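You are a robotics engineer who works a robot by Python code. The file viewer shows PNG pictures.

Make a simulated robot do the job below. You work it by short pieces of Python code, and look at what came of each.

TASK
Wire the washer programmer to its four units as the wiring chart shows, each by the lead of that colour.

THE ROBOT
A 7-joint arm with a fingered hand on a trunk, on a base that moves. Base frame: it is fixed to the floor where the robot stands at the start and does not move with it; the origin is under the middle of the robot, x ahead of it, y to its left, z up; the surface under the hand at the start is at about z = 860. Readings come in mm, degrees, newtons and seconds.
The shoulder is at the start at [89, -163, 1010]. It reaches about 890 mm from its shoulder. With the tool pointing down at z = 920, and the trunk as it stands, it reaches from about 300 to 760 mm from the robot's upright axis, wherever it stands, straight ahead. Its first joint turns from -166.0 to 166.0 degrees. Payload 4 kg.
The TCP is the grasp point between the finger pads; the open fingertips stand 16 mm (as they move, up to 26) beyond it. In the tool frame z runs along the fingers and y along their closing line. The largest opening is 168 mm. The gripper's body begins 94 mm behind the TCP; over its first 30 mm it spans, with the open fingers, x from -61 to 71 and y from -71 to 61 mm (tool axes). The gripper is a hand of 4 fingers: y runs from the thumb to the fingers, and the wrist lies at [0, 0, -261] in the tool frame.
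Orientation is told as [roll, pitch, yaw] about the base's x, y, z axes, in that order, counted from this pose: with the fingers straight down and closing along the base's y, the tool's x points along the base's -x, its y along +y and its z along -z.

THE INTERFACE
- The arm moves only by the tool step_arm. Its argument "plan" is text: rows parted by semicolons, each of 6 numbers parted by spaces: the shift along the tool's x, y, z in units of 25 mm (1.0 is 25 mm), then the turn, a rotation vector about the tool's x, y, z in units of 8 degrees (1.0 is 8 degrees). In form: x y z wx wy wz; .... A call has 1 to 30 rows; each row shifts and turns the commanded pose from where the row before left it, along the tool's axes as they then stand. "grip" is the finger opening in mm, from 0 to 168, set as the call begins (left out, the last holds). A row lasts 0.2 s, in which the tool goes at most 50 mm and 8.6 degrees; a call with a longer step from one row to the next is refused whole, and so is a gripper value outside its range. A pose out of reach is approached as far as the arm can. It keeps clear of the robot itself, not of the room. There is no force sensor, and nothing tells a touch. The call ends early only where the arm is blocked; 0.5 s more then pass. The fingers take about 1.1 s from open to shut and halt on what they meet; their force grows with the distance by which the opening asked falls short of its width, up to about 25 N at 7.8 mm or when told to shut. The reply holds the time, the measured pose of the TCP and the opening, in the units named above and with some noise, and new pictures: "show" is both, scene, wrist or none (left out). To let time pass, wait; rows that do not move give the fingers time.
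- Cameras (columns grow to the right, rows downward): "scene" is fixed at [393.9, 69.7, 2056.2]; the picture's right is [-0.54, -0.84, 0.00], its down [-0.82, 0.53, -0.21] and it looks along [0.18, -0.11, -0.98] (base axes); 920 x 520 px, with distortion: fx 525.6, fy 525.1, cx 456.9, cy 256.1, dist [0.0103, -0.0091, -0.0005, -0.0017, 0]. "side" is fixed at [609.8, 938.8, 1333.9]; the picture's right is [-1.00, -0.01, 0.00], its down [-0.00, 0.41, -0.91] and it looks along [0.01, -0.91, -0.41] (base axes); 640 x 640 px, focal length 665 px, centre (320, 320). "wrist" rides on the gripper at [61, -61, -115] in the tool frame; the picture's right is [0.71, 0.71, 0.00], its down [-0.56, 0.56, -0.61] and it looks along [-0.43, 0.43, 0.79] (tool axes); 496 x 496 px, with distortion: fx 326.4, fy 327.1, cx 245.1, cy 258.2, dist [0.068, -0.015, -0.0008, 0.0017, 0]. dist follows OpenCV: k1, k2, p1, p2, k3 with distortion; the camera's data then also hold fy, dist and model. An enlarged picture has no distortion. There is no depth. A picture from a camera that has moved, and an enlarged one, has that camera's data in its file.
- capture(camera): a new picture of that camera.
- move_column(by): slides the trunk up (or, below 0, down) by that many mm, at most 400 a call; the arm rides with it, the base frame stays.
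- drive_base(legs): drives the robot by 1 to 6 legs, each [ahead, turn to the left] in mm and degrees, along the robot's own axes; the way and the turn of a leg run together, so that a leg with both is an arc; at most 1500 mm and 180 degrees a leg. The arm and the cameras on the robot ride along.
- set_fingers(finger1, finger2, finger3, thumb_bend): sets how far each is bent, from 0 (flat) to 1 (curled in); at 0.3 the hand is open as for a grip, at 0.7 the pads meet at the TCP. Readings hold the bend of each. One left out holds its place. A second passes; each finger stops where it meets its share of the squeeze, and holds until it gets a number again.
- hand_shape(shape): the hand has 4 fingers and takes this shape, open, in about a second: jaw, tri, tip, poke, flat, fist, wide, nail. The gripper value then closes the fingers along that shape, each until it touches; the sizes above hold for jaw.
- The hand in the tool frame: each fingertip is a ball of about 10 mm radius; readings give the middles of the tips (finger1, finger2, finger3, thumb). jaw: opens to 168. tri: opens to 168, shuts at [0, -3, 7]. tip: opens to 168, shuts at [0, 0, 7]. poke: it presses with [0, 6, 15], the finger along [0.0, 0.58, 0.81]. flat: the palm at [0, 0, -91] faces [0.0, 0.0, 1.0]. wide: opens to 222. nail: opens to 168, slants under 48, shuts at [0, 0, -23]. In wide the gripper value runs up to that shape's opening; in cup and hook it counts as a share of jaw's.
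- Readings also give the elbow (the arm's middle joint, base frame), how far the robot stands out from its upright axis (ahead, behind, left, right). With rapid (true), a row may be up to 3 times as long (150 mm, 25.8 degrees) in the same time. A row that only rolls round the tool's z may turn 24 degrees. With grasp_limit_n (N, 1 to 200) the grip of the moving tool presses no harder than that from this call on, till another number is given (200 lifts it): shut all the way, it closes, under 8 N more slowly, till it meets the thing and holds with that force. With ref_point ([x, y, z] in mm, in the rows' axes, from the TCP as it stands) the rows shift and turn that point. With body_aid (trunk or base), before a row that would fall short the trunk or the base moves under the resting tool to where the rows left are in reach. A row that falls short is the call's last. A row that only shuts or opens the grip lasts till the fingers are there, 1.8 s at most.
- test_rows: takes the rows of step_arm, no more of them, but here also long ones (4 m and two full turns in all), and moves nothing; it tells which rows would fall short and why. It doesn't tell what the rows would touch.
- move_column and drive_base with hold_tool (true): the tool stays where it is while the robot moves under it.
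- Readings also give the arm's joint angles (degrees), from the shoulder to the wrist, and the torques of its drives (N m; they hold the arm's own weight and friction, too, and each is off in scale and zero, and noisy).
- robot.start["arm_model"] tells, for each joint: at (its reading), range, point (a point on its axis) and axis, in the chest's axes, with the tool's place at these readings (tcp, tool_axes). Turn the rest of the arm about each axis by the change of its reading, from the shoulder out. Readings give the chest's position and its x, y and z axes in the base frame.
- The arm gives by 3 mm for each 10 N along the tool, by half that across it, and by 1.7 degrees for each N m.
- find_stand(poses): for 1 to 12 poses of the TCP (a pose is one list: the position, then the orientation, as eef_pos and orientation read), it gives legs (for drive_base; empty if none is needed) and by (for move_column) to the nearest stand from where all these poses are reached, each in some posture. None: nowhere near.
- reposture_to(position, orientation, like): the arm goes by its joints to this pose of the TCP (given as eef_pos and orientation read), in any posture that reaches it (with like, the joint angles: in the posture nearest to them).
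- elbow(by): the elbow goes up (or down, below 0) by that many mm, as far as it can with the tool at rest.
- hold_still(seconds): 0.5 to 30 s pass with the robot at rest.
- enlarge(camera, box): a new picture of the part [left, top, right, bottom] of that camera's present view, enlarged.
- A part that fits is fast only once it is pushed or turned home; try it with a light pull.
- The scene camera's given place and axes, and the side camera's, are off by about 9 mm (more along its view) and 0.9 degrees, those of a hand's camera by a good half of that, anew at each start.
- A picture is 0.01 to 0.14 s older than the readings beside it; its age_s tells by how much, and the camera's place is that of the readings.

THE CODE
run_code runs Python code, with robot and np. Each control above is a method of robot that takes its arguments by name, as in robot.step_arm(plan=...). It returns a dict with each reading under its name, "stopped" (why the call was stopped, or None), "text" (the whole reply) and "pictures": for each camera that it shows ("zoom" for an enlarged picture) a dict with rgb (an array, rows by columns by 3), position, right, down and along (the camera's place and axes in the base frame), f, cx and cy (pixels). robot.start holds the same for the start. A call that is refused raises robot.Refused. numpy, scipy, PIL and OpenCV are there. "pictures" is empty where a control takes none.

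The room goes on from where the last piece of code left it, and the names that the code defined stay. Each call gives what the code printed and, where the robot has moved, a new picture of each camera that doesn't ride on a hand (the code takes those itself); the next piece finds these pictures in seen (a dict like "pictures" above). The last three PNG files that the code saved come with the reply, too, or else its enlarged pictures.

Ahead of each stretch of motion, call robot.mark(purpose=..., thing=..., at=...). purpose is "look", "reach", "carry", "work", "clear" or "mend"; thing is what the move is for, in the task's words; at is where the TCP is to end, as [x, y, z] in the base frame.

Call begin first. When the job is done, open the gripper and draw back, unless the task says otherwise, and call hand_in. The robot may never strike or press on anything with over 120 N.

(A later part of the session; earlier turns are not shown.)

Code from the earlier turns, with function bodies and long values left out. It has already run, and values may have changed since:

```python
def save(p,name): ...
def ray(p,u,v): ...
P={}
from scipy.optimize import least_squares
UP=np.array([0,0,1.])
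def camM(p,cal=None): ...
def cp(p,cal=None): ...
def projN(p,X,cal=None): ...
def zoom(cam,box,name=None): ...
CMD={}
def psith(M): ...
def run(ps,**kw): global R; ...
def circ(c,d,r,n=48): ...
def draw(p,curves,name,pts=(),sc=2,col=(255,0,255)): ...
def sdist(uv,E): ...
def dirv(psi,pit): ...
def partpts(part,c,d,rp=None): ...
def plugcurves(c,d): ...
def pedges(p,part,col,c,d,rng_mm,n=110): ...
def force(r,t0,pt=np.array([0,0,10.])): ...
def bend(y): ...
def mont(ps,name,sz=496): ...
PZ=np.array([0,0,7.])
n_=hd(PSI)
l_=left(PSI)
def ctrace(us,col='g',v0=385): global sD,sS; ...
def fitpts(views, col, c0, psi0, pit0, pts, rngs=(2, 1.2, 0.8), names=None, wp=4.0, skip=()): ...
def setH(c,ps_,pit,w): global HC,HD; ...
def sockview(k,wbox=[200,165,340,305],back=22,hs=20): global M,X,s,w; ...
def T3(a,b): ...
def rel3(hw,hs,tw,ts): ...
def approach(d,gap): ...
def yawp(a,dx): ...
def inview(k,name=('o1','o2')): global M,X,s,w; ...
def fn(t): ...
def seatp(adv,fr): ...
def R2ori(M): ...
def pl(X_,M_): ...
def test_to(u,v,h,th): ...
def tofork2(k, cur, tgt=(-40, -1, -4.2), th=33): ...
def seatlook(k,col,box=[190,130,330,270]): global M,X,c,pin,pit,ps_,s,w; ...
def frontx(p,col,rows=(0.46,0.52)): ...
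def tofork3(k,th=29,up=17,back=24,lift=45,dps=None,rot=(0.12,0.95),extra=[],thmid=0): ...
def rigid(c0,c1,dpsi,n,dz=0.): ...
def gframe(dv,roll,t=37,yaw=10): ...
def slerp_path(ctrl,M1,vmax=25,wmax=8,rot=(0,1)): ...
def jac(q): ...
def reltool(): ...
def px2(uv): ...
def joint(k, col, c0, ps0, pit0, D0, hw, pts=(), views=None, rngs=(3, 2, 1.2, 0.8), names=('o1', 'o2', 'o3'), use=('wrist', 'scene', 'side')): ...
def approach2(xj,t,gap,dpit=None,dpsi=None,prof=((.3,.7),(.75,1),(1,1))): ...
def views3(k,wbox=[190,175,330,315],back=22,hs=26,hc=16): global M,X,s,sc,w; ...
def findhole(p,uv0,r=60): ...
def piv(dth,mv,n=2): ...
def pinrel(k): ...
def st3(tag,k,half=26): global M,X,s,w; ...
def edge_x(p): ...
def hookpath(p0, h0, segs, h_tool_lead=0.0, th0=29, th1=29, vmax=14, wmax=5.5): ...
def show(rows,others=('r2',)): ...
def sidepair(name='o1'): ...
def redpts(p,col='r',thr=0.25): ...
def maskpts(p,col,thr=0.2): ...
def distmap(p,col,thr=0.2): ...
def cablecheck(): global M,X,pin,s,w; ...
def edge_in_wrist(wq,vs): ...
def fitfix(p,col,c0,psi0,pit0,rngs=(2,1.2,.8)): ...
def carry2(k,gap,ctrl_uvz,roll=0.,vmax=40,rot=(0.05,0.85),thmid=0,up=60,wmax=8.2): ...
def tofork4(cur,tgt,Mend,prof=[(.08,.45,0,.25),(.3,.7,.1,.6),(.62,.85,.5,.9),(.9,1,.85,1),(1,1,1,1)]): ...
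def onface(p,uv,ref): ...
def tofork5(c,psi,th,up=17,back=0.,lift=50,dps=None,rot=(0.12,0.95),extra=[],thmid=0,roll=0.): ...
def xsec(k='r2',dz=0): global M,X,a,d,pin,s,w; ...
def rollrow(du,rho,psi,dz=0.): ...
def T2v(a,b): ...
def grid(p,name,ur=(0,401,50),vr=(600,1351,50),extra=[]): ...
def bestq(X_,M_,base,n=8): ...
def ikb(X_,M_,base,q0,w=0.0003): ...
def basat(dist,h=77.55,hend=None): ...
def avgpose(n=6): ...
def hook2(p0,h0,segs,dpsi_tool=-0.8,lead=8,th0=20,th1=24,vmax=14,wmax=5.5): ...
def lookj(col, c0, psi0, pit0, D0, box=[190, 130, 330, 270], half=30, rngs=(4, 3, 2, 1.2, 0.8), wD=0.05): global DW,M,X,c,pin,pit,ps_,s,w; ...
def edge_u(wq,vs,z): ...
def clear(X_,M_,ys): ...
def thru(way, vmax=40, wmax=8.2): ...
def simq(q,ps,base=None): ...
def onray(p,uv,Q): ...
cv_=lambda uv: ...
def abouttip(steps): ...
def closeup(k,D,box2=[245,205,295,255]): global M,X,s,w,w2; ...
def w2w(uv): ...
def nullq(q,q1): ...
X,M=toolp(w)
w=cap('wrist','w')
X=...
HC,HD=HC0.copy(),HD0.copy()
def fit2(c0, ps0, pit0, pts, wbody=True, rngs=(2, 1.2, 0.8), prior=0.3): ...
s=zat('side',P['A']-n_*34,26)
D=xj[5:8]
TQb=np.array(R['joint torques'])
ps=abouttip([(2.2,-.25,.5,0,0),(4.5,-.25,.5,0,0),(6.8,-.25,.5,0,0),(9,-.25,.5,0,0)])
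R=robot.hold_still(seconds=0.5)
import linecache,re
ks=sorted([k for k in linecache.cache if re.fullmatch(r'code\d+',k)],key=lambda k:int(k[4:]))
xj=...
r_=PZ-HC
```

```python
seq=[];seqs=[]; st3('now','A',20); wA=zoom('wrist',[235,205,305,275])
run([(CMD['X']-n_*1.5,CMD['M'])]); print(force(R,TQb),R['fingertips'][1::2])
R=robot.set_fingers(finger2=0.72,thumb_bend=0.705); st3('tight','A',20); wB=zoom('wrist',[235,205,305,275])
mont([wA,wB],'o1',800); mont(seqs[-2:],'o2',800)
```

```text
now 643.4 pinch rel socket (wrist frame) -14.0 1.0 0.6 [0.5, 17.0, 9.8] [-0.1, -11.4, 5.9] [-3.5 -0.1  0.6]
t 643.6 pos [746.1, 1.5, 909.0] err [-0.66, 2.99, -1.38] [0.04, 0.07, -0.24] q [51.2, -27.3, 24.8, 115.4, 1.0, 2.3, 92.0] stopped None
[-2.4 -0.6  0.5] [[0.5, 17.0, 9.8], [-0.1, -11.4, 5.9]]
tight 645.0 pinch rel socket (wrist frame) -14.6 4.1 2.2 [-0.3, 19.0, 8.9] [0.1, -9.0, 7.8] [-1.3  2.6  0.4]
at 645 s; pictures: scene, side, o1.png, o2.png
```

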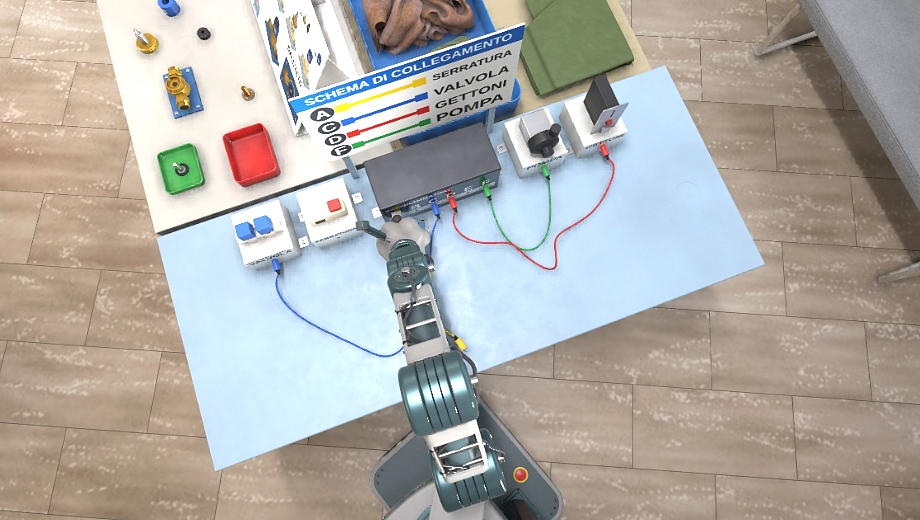

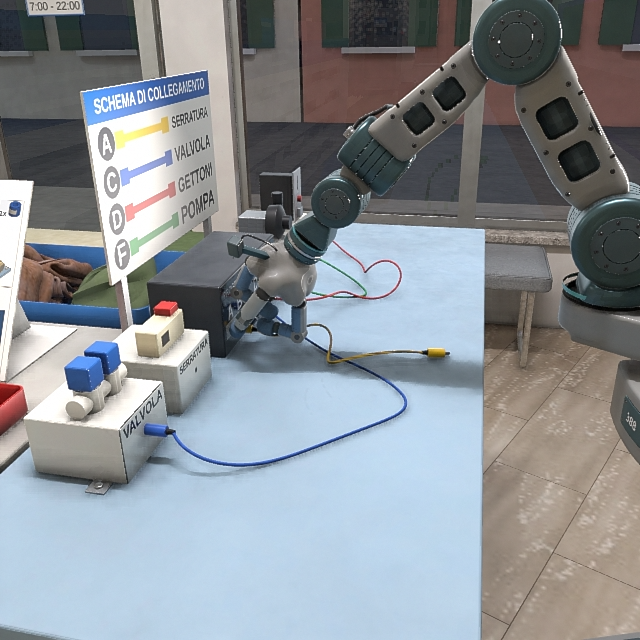

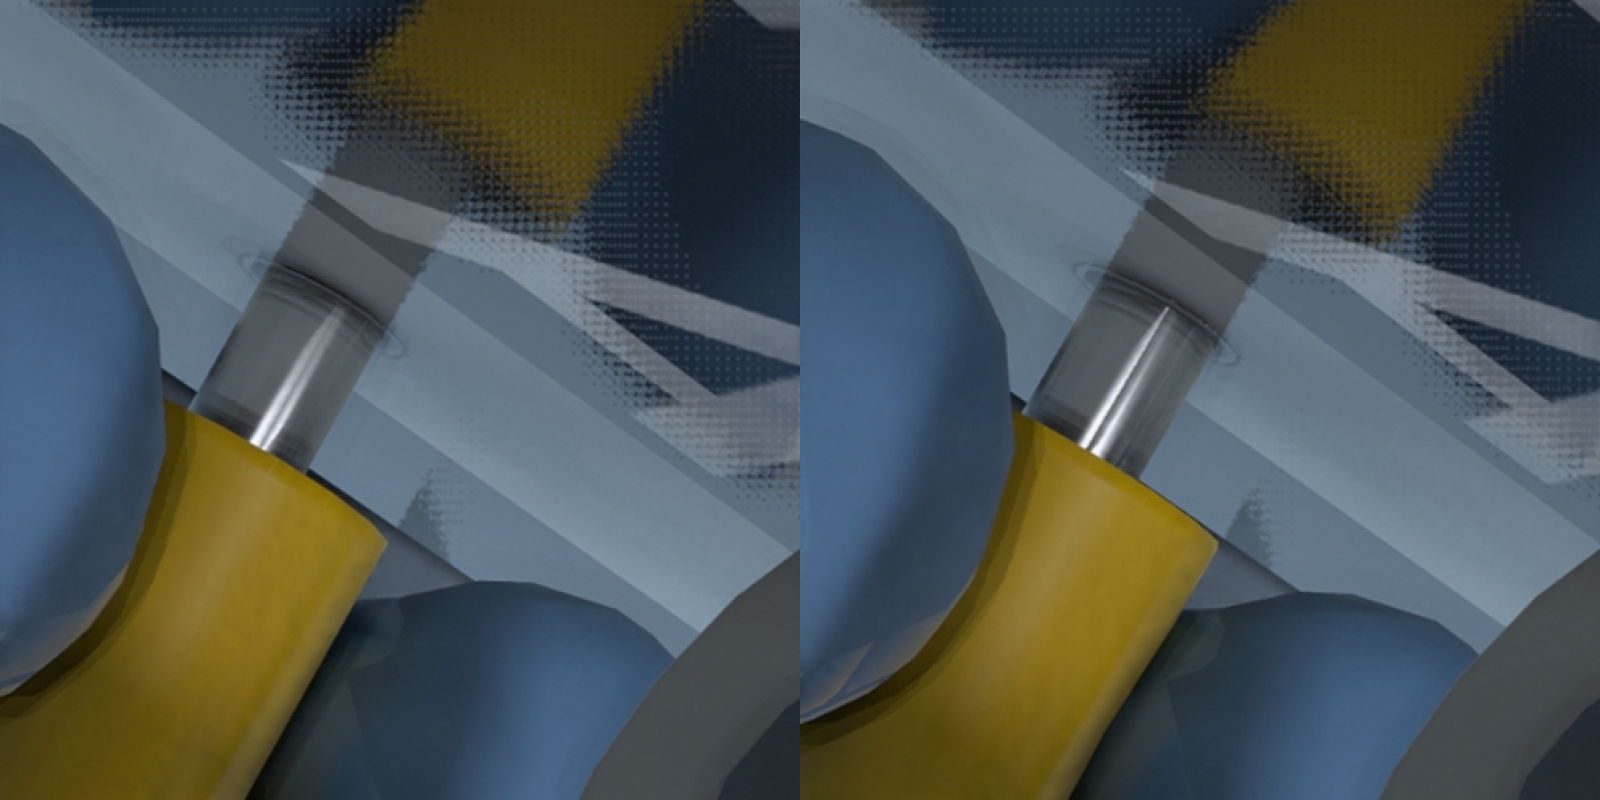

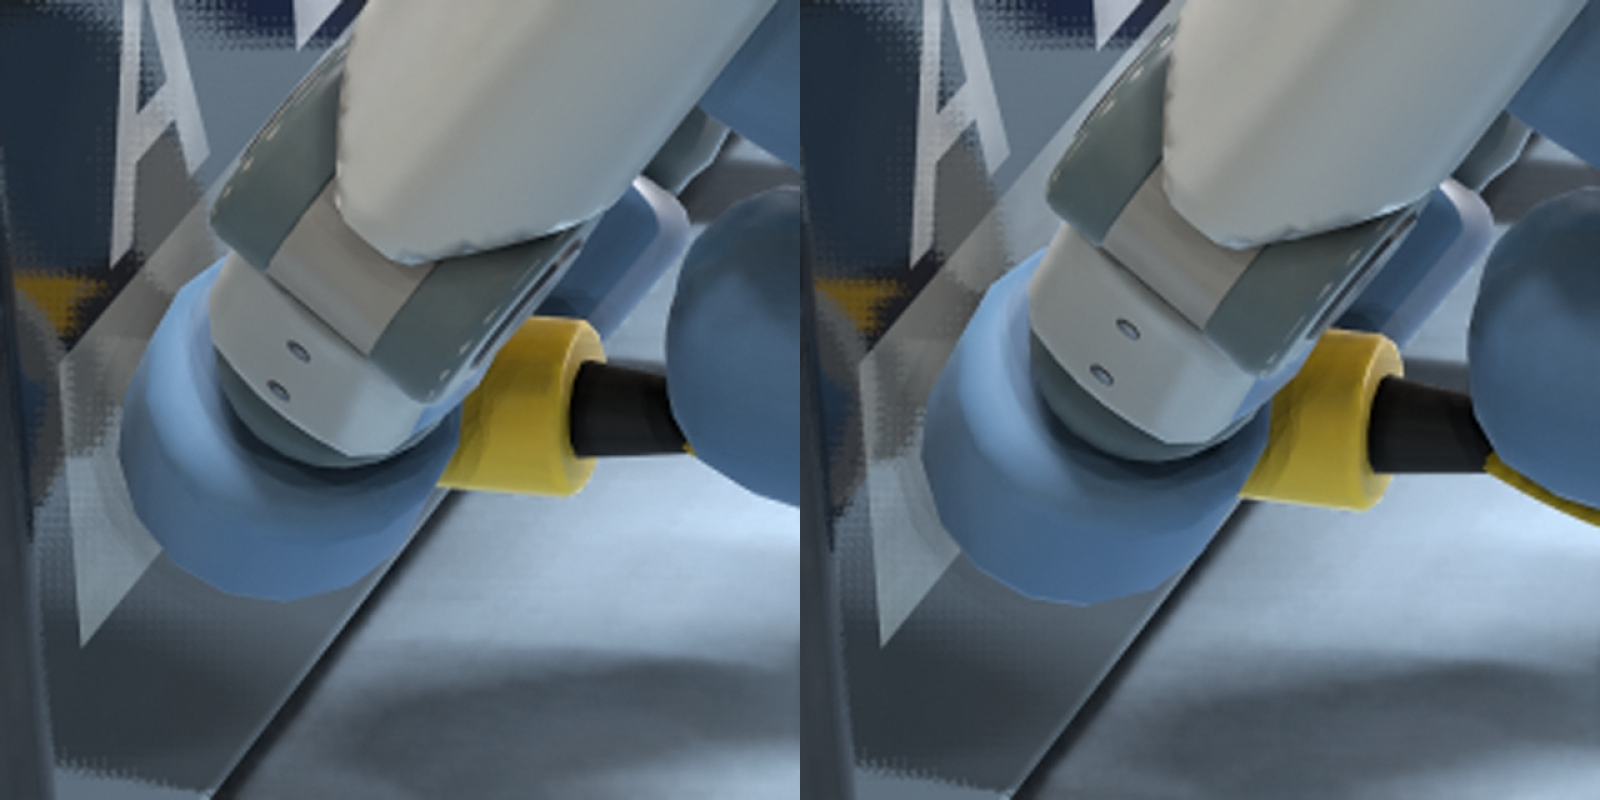

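```python
run([(CMD['X']+l_*0.5,CMD['M']),(CMD['X']+l_*1.0+UP*0.3,CMD['M'])],grasp_limit_n=25); print(force(R,TQb),R['fingertips'])
st3('25N','A',20); wC=zoom('wrist',[235,205,305,275])
mont([wB,wC],'o1',800); mont(seqs[-2:],'o2',800)
```

```text
t 645.8 pos [743.9, 2.9, 909.7] err [-3.07, 3.41, -0.98] [0.01, -0.02, -0.24] q [51.1, -27.4, 24.6, 115.7, 1.1, 2.1, 92.1] stopped None
[-0.1 -0.7 -0.5] [[-23.1, 0.4, -52.2], [0.0, 16.0, 9.3], [-24.1, -0.3, -24.7], [0.4, -11.5, 5.8]]
25N 645.8 pinch rel socket (wrist frame) -14.1 3.5 1.3 [0.0, 16.0, 9.3] [0.4, -11.5, 5.8] [-0.1 -0.7 -0.5]
at 646 s; pictures: scene, side, o1.png, o2.png
```

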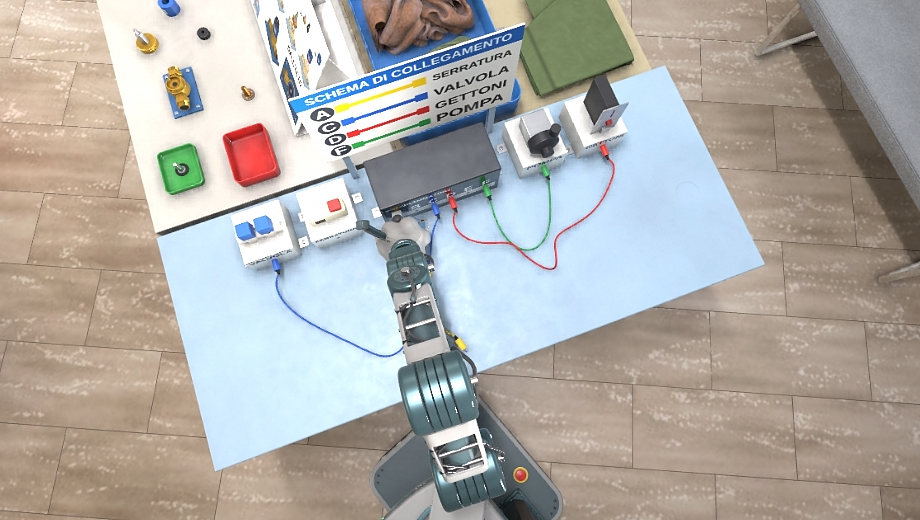

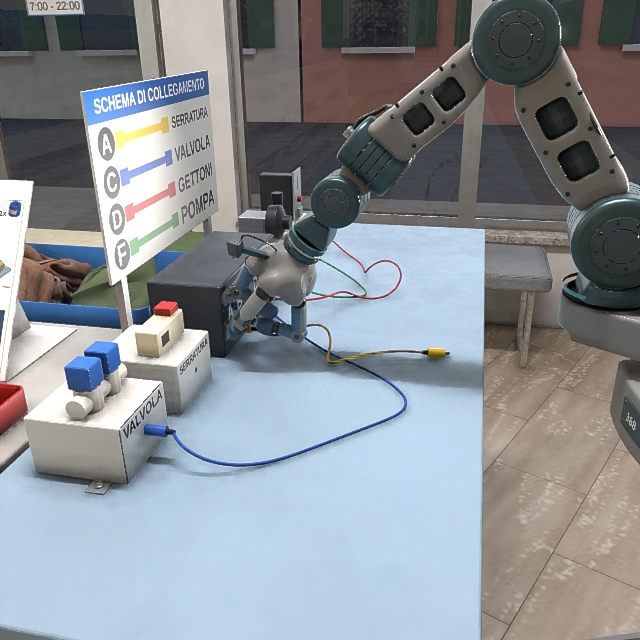

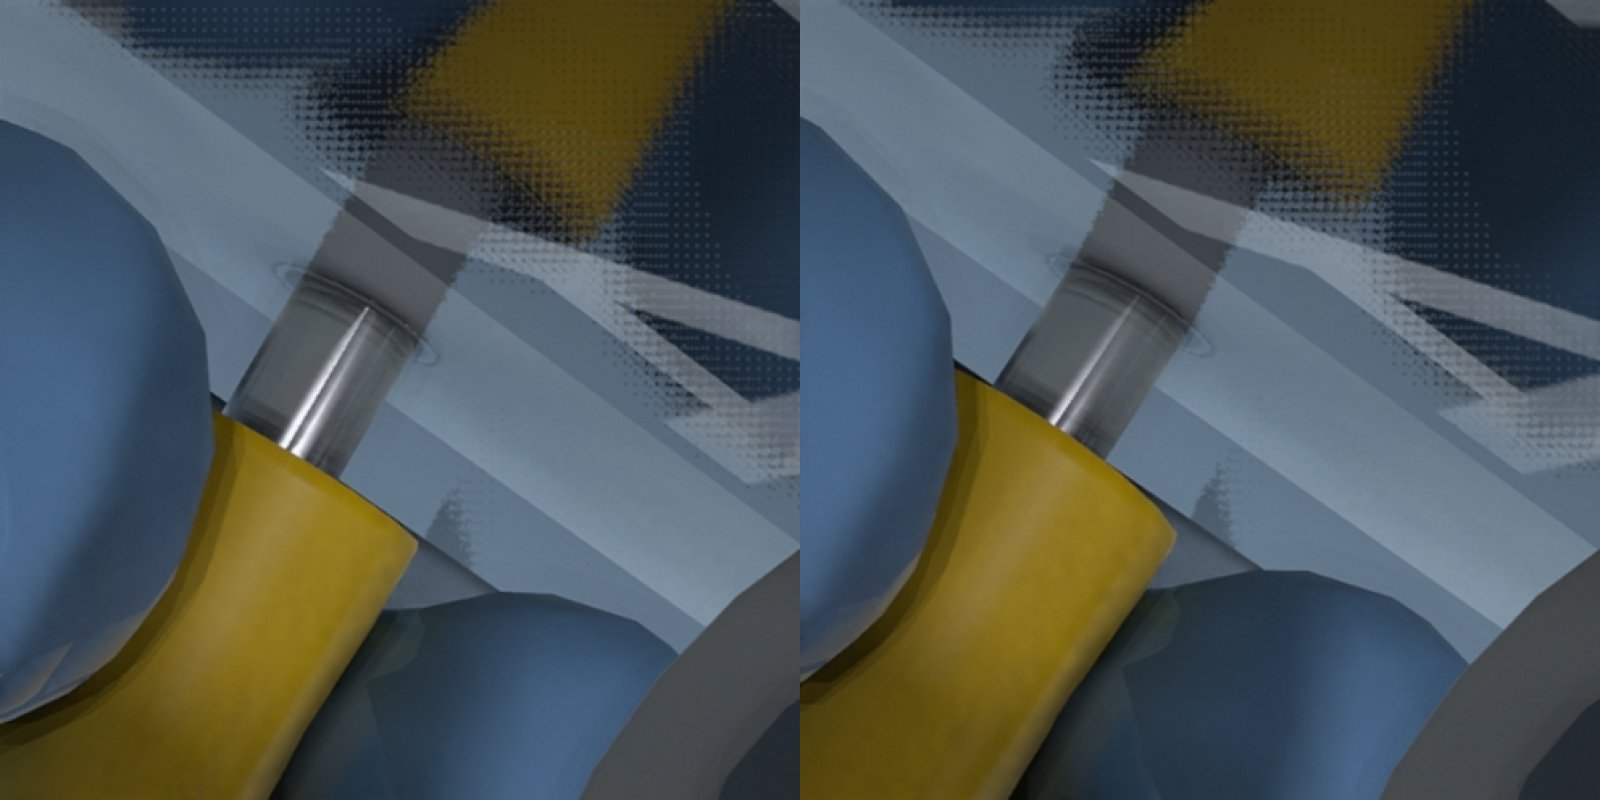

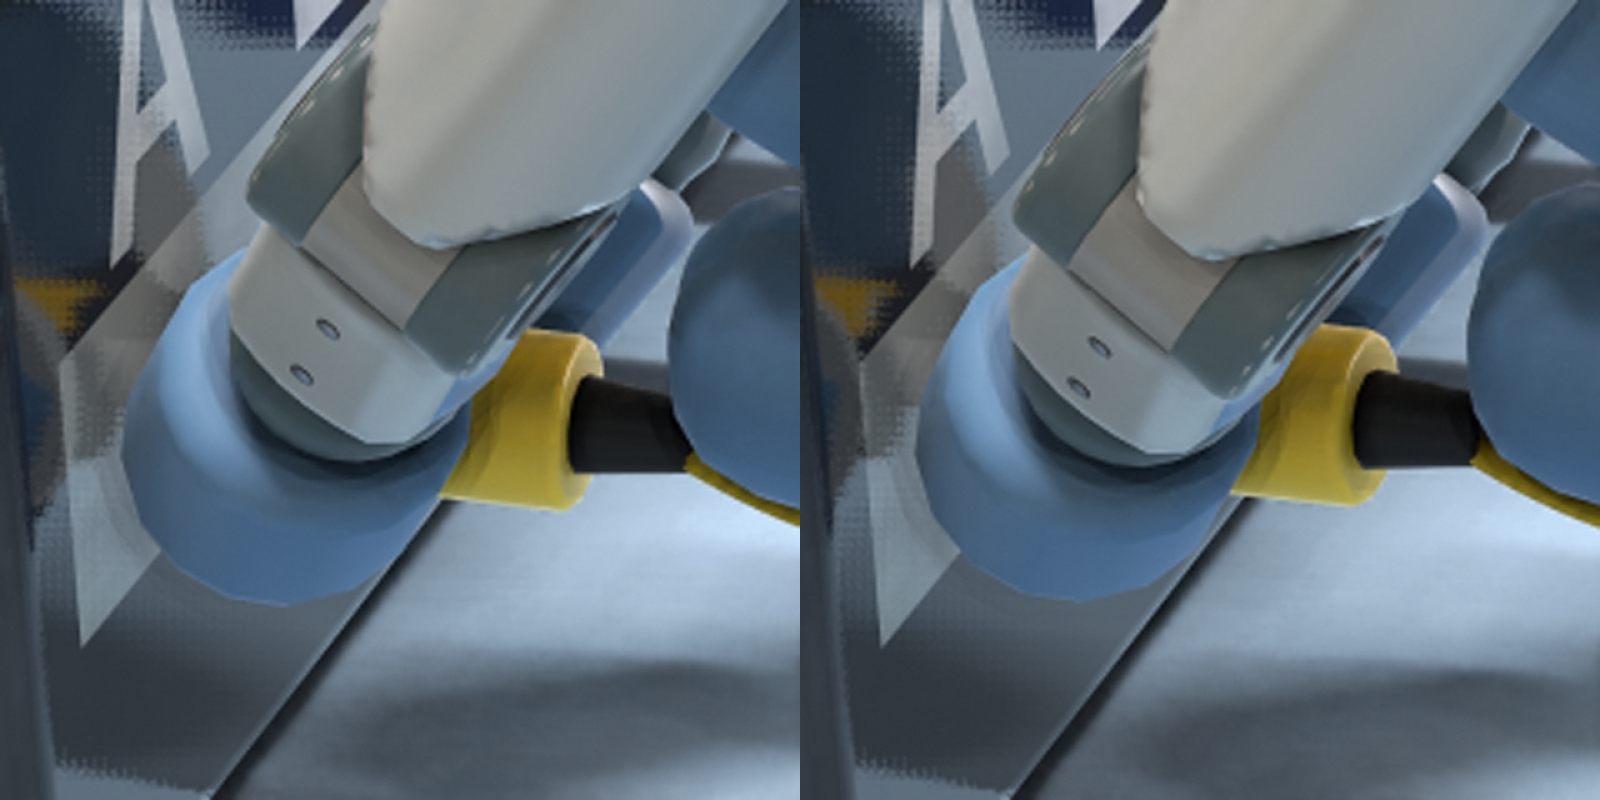

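```python
closeup('A',D)
hw=tuple((projN(w,camM(wC)[1]+ray(cp(wC),(1130-800)*496/800,304*496/800)[1]*140)[0]+.5)*2-.5); print(hw)
o,dd=ray(cp(w),*px2(hw)); Q=o+dd*((P['A']+D-o)@dd); D0=Q-P['A']; print(D0)
xj,t=joint('A','y',P['A']+n_*3-dirv(-16,1.5)*22,-16,1.5,D0,hw,pts=[('side',-12.8,((1369-800)*1.6,415*1.6))],views=dict(wrist=w,side=s),use=('wrist','side'),names=('o1','o2'))
setH(xj[:3]+xj[5:8],xj[3],xj[4],w); print(psith(M)); r_=PZ-HC; print('ahead %.1f above %.1f'%(r_@HD,np.cross(HD,[0,1,0])@r_)); pinrel('A')
```

```text
(np.float64(564.6722258161911), np.float64(317.8104860482159))
[ 1.4   0.59 -1.47]
[('wrist', 81), ('side', 30)] res 0.06 psi -17.7 pit -2.6 tip-hole 1.88 -0.67 -1.03 D [ 1.5  0.3 -2. ]
HC [-5.41  1.87  6.92] HD [0.76 0.   0.65] yaw rel -0.2 tilt rel 40.2
(np.float64(-17.55063807663817), np.float64(37.61439906517049))
ahead 4.2 above -3.4
pinch rel socket -15.5 2.8 3.2  rel rear centre 17.2 0.3 2.7
at 646 s; pictures: o1.png, o2.png
```

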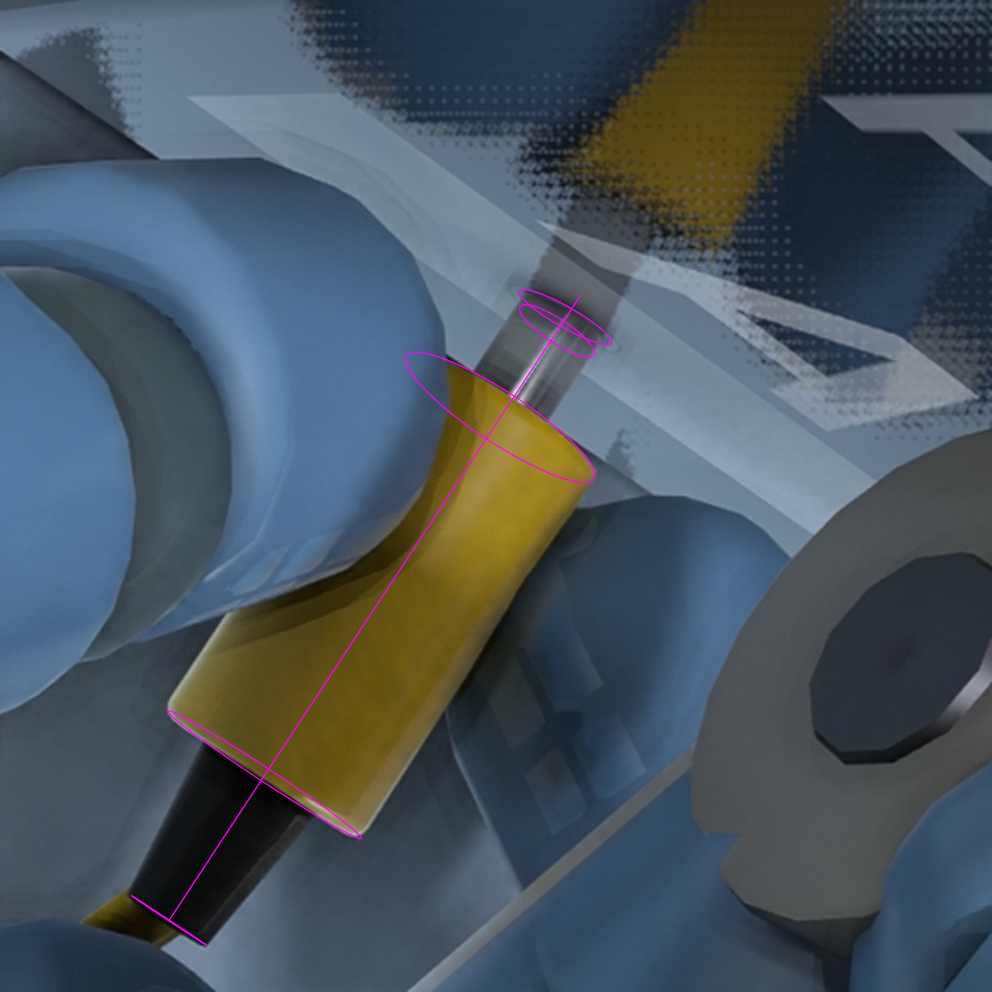

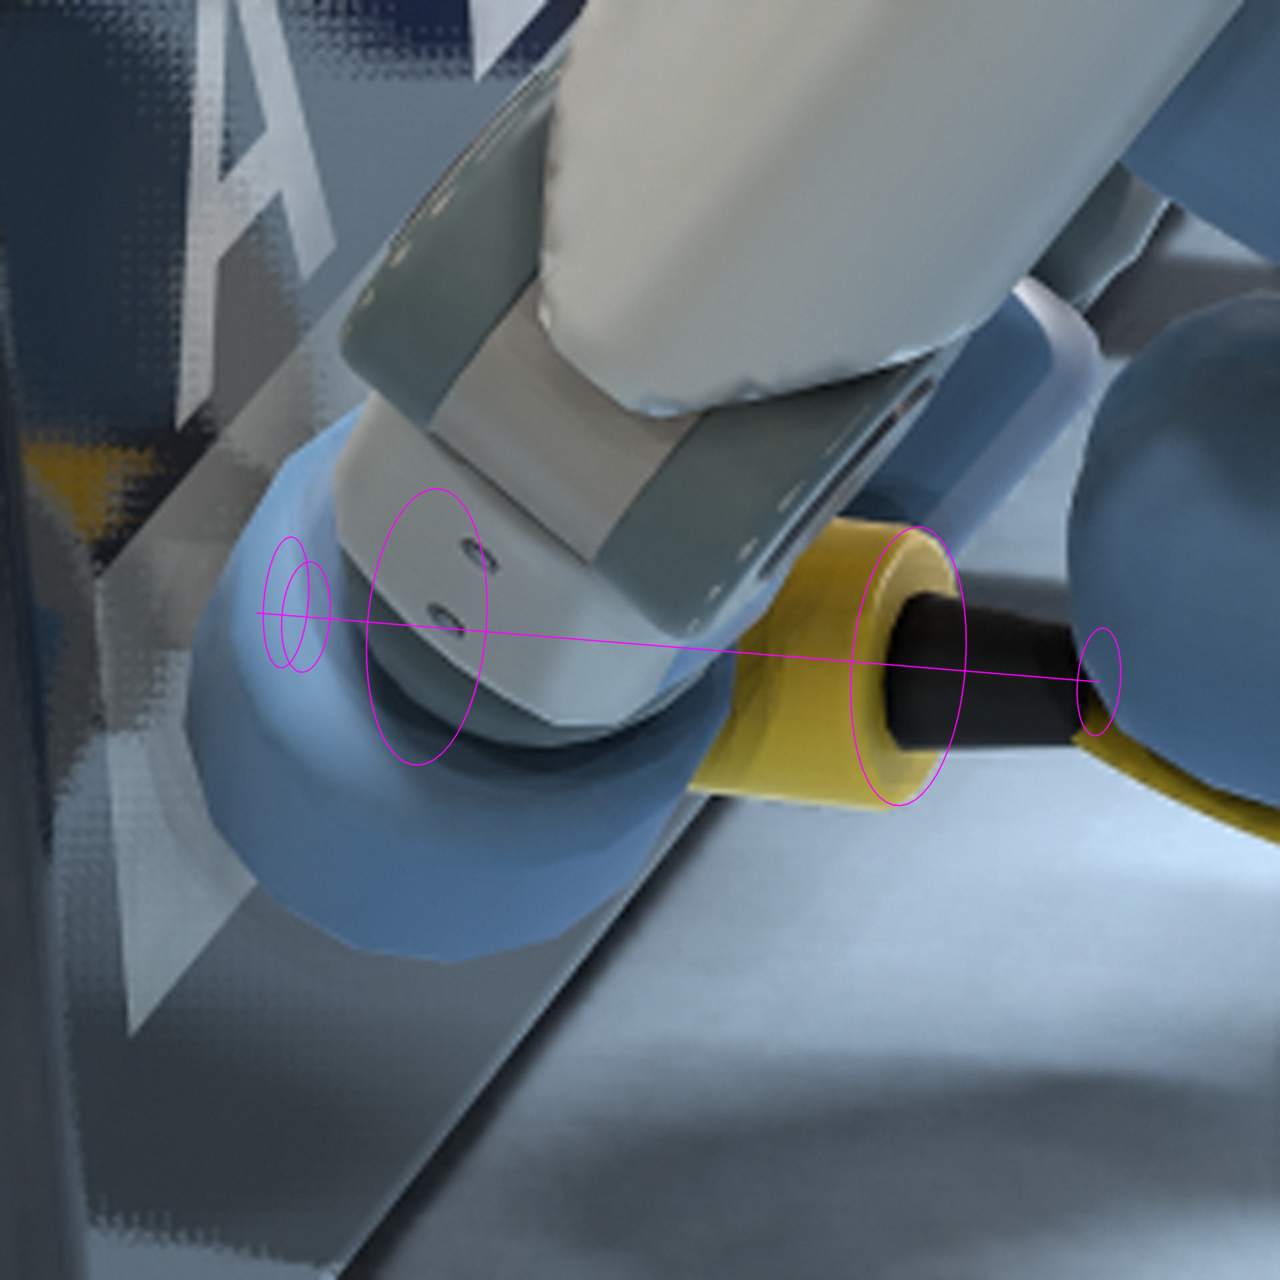

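```python
TQ1=np.array(R['joint torques'])
run(abouttip([(.6,0,0,0,2.2),(1.6,0,0,0,4.4),(3.0,0,0,0,4.6),(4.2,0,0,0,4.6)])); print(force(R,TQb),force(R,TQ1),R['fingertips'][1::2])
st3('push','A',20); wD=zoom('wrist',[235,205,305,275])
mont([wC,wD],'o1',800); mont(seqs[-2:],'o2',800); save(seq[-1],'o3.png')
```

```text
t 646.8 pos [746.0, -0.5, 909.2] err [-4.47, 2.58, -1.48] [0.03, 0.07, -0.24] q [53.2, -27.1, 25.6, 114.0, -3.1, 3.2, 86.8] stopped None
[-5.4  0.7  0.9] [-5.1  1.3  1.3] [[0.3, 19.0, 9.1], [0.3, -9.1, 5.4]]
push 646.8 pinch rel socket (wrist frame) -11.9 1.8 1.3 [0.3, 19.0, 9.1] [0.3, -9.1, 5.4] [-5.4  0.7  0.9]
at 647 s; pictures: scene, side, o1.png, o2.png, o3.png
```

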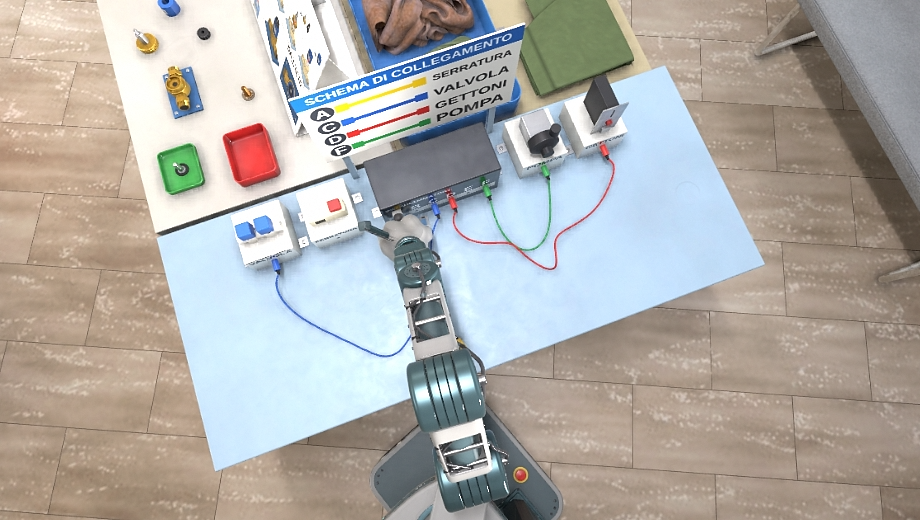

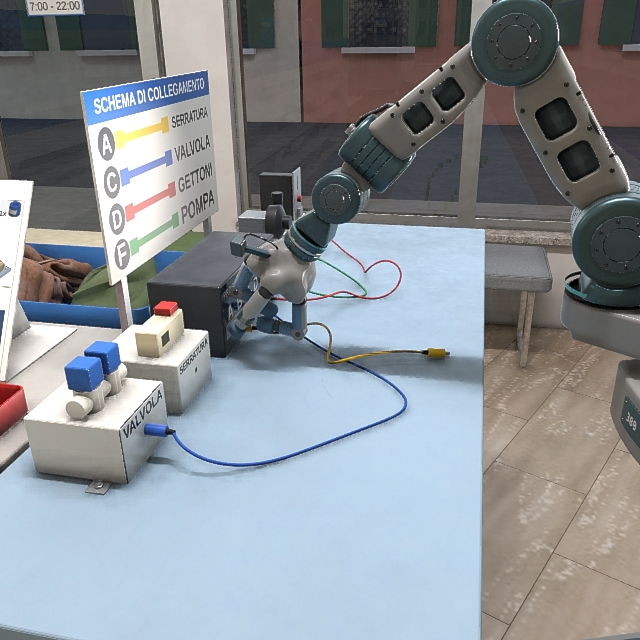

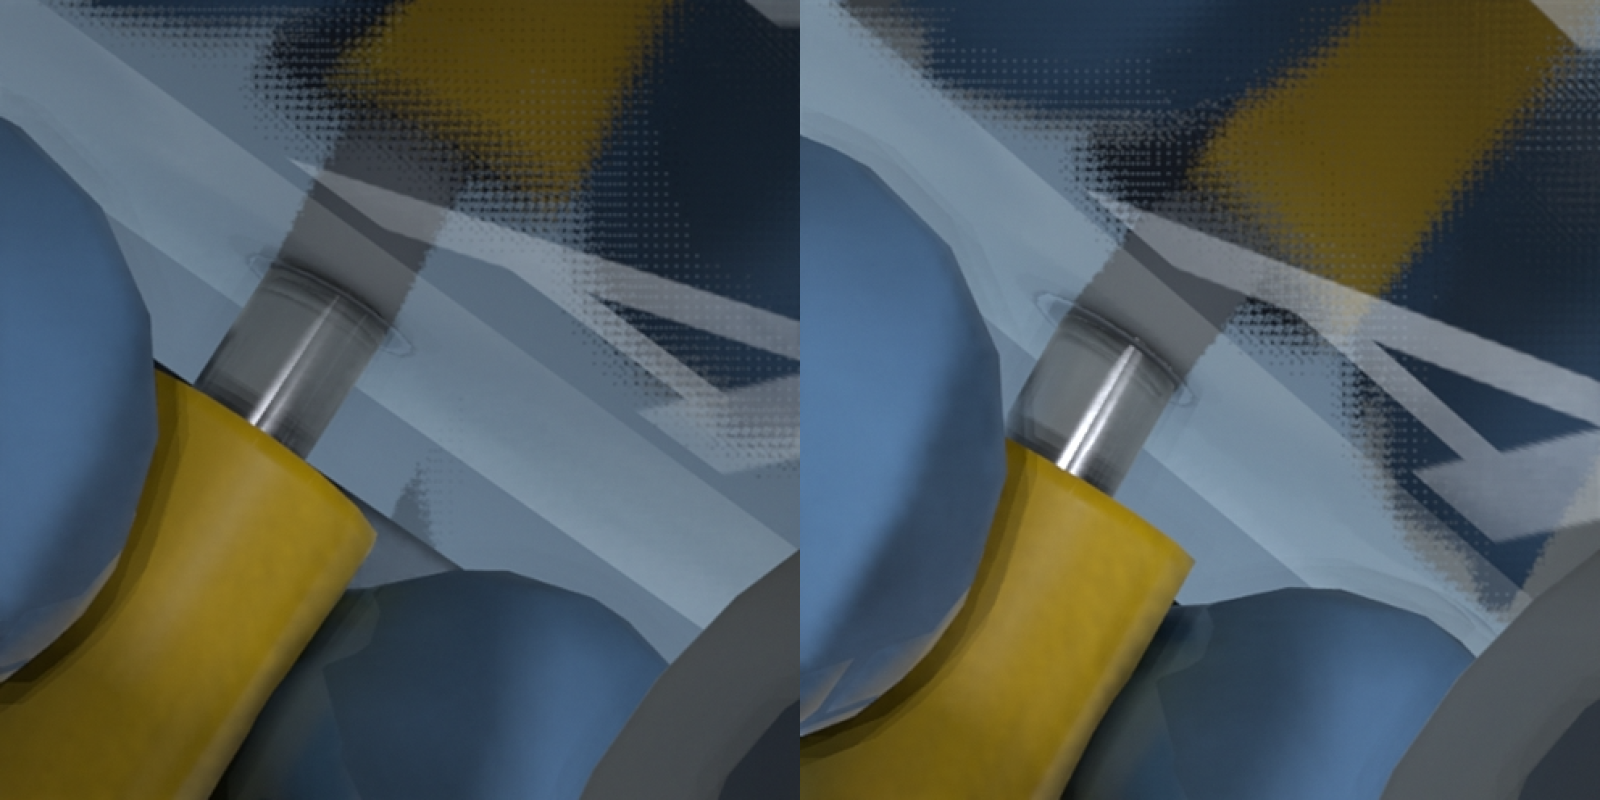

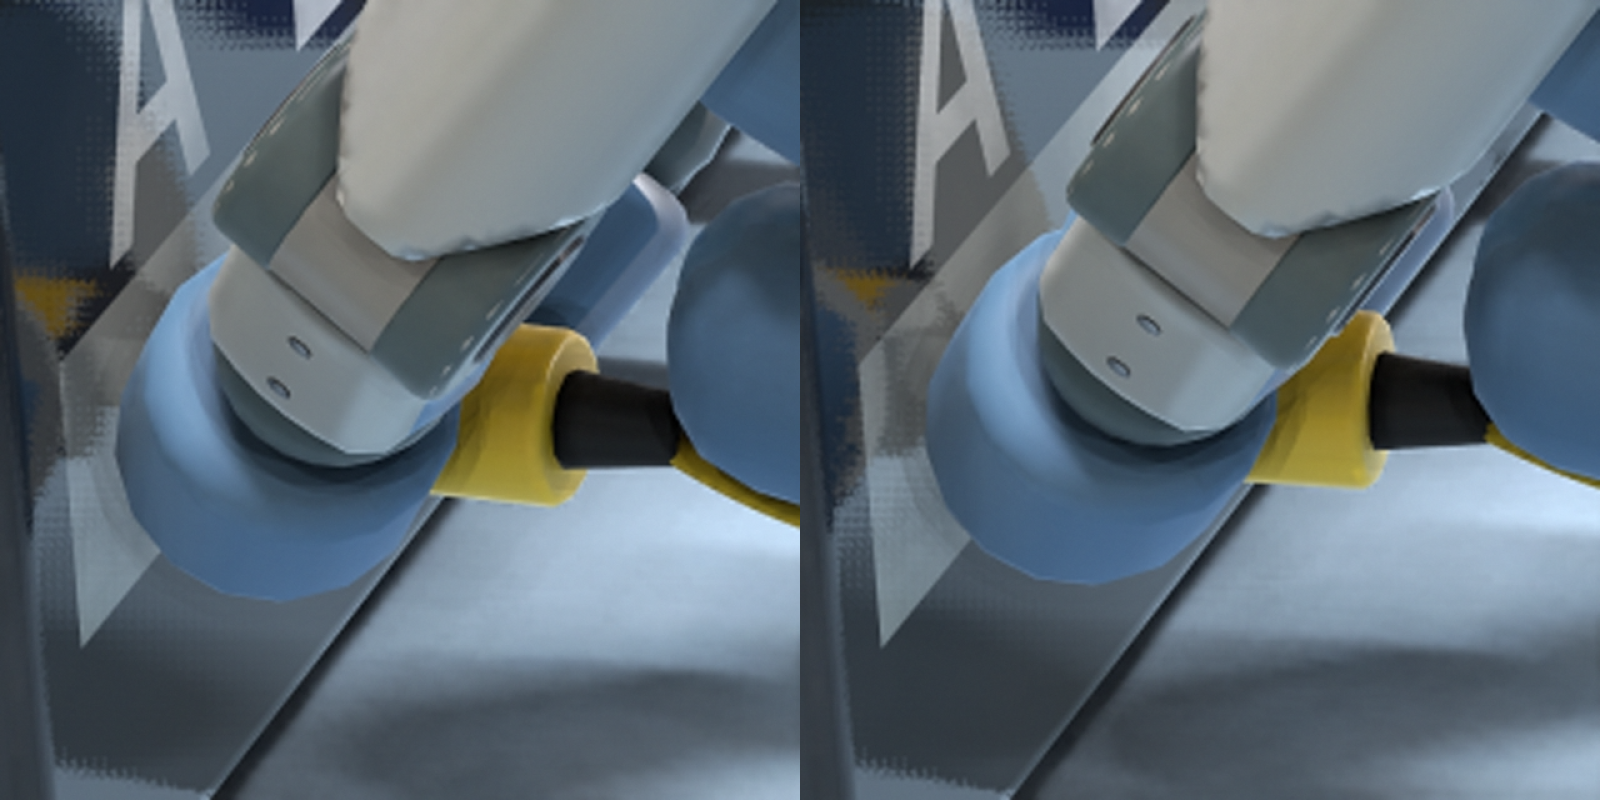

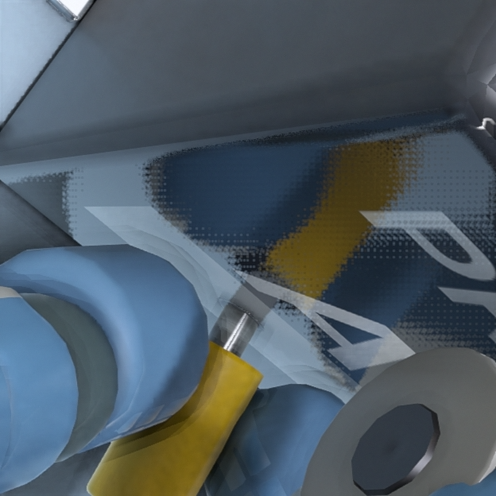

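```python
closeup('A',D)
def wq2w(q,uv): return tuple((projN(w,camM(q)[1]+ray(cp(q),uv[0]*496/800,uv[1]*496/800)[1]*140)[0]+.5)*2-.5)
hw=wq2w(wD,(1116-800,349))
def fitin(k,hw,rear,ps0,pit0,dep0,names=('o1','o2')):
    # the pin's ball end is taken to be on the socket's axis
    o,dd=ray(cp(w),*px2(hw)); Q=o+dd*((P[k]+D-o)@dd); x=np.r_[dep0,ps0,pit0,Q-P[k]]; x0=x.copy()
    cen=lambda x:P[k]+n_*(x[0]-2.9)-dirv(x[1],x[2])*(22.4-2.9)
    for rg in (3,2,1.2,.8):
        EE=[(p,sh)+pedges(p,'body','y',cen(x)+sh*x[3:6],dirv(x[1],x[2]),rg) for p,sh in((w,1),(s,0))]
        def f(x):
            d=dirv(x[1],x[2]); r=[sdist(projN(p,partpts('body',cen(x)+sh*x[3:6],d)),E)/sc_ for p,sh,E,sc_ in EE if len(E)]
            def pr(p,q,uv,wt): return [(projN(p,q)[0]-px2(uv))/(p['f']/np.linalg.norm(q-camM(p)[1]))]*wt
            r+=pr(w,P[k]+x[3:6],hw,20)
            if rear is not None: r+=pr(s,cen(x)-d*12.8,rear,6)
            return np.concatenate(r+[(x-x0)*[.02,.005,.005,.1,.1,.1]])
        sol=least_squares(f,x,loss='cauchy',f_scale=0.3*max(1,rg/1.2),x_scale=[1,3,3,1,1,1]); x=sol.x
    d=dirv(x[1],x[2]); print('depth %.2f psi %.1f pit %.1f D'%tuple(x[:3]),x[3:].round(1),'res %.2f'%np.median(np.abs(sol.fun)))
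    if names: draw(w,plugcurves(cen(x)+x[3:6],d)+[circ(P[k]+x[3:6],n_,3.2)],names[0]); draw(s,plugcurves(cen(x),d)+[circ(P[k],n_,3.2)],names[1])
    return np.r_[cen(x),x[1],x[2],x[3:6]]
xj=fitin('A',hw,((1372-800)*1.6,398*1.6),-8,0,3.2); setH(xj[:3]+xj[5:8],xj[3],xj[4],w); pinrel('A')
```

```text
depth 3.69 psi -6.8 pit 1.4 D [ 1.6 -0.  -0.6] res 0.05
HC [-5.47  3.49  5.77] HD [ 0.8  -0.11  0.59] yaw rel 6.1 tilt rel 36.1
pinch rel socket -13.5 1.5 1.9  rel rear centre 17.8 4.7 2.7
at 647 s; pictures: o1.png, o2.png
```

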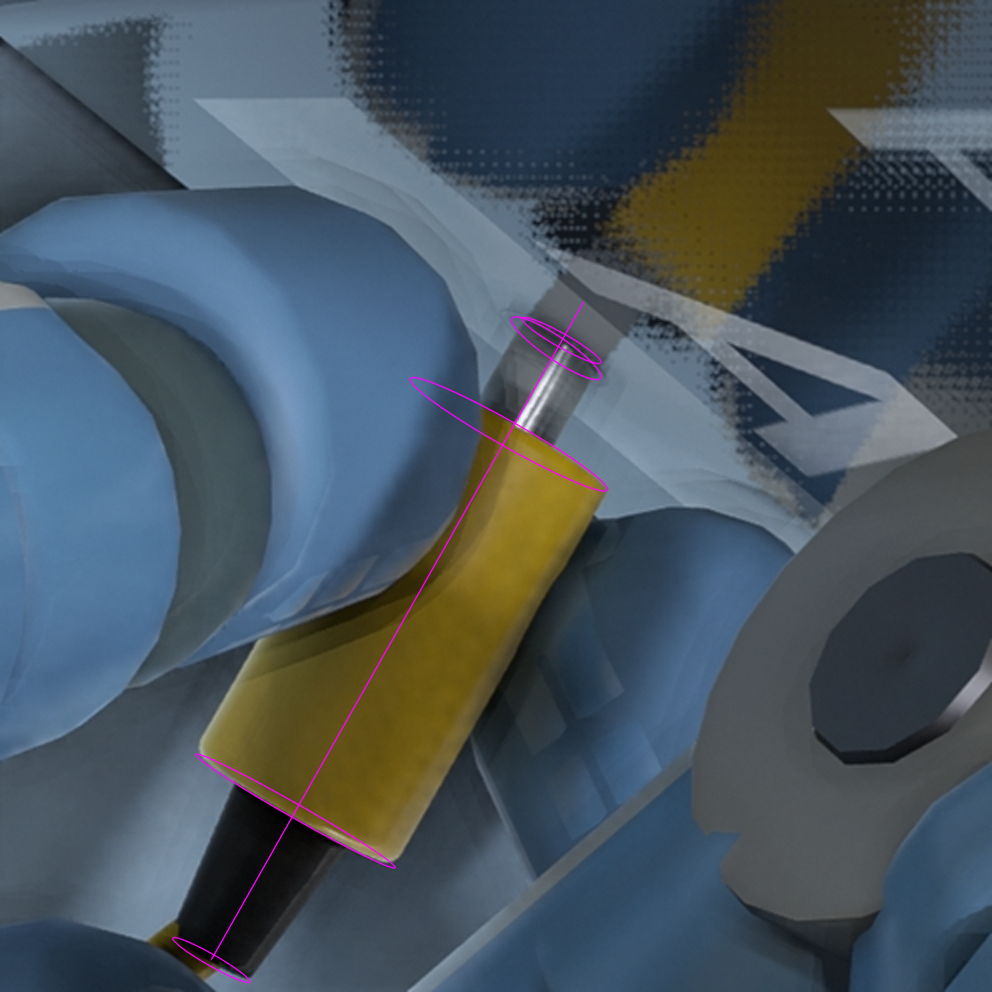

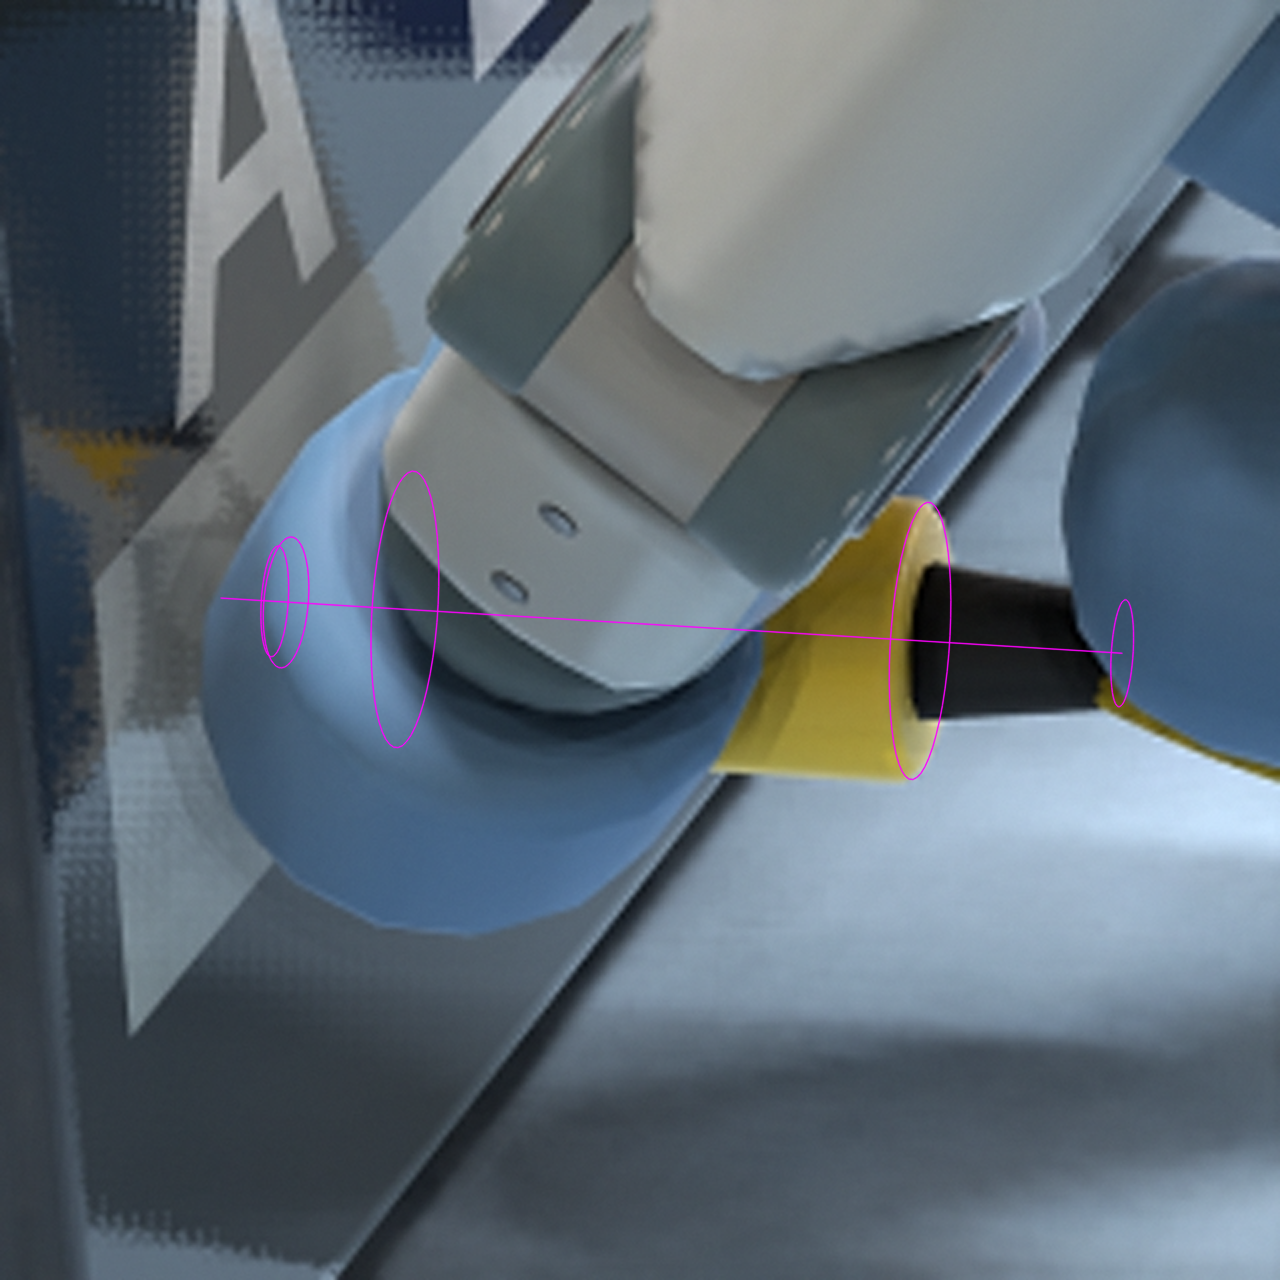

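```python
run(abouttip([(.5,.7,0,0,-1.0),(1.2,1.3,0,0,-2.0)])); print(force(R,TQb),force(R,TQ1),R['fingertips'][1::2])
st3('wiggle','A',20); wE=zoom('wrist',[235,205,305,275])
mont([wD,wE],'o1',800); mont(seqs[-2:],'o2',800)
```

```text
t 647.5 pos [747.9, 0.8, 908.9] err [-4.23, 2.16, -1.78] [-0.07, 0.31, -0.06] q [52.0, -27.0, 25.5, 114.1, -1.3, 3.1, 88.9] stopped None
[-7.6 -0.7  0.7] [-7.5  0.   1.1] [[0.3, 19.0, 9.1], [0.3, -9.1, 5.4]]
wiggle 647.5 pinch rel socket (wrist frame) -11.1 2.6 0.7 [0.3, 19.0, 9.1] [0.3, -9.1, 5.4] [-7.6 -0.7  0.7]
at 648 s; pictures: scene, side, o1.png, o2.png
```

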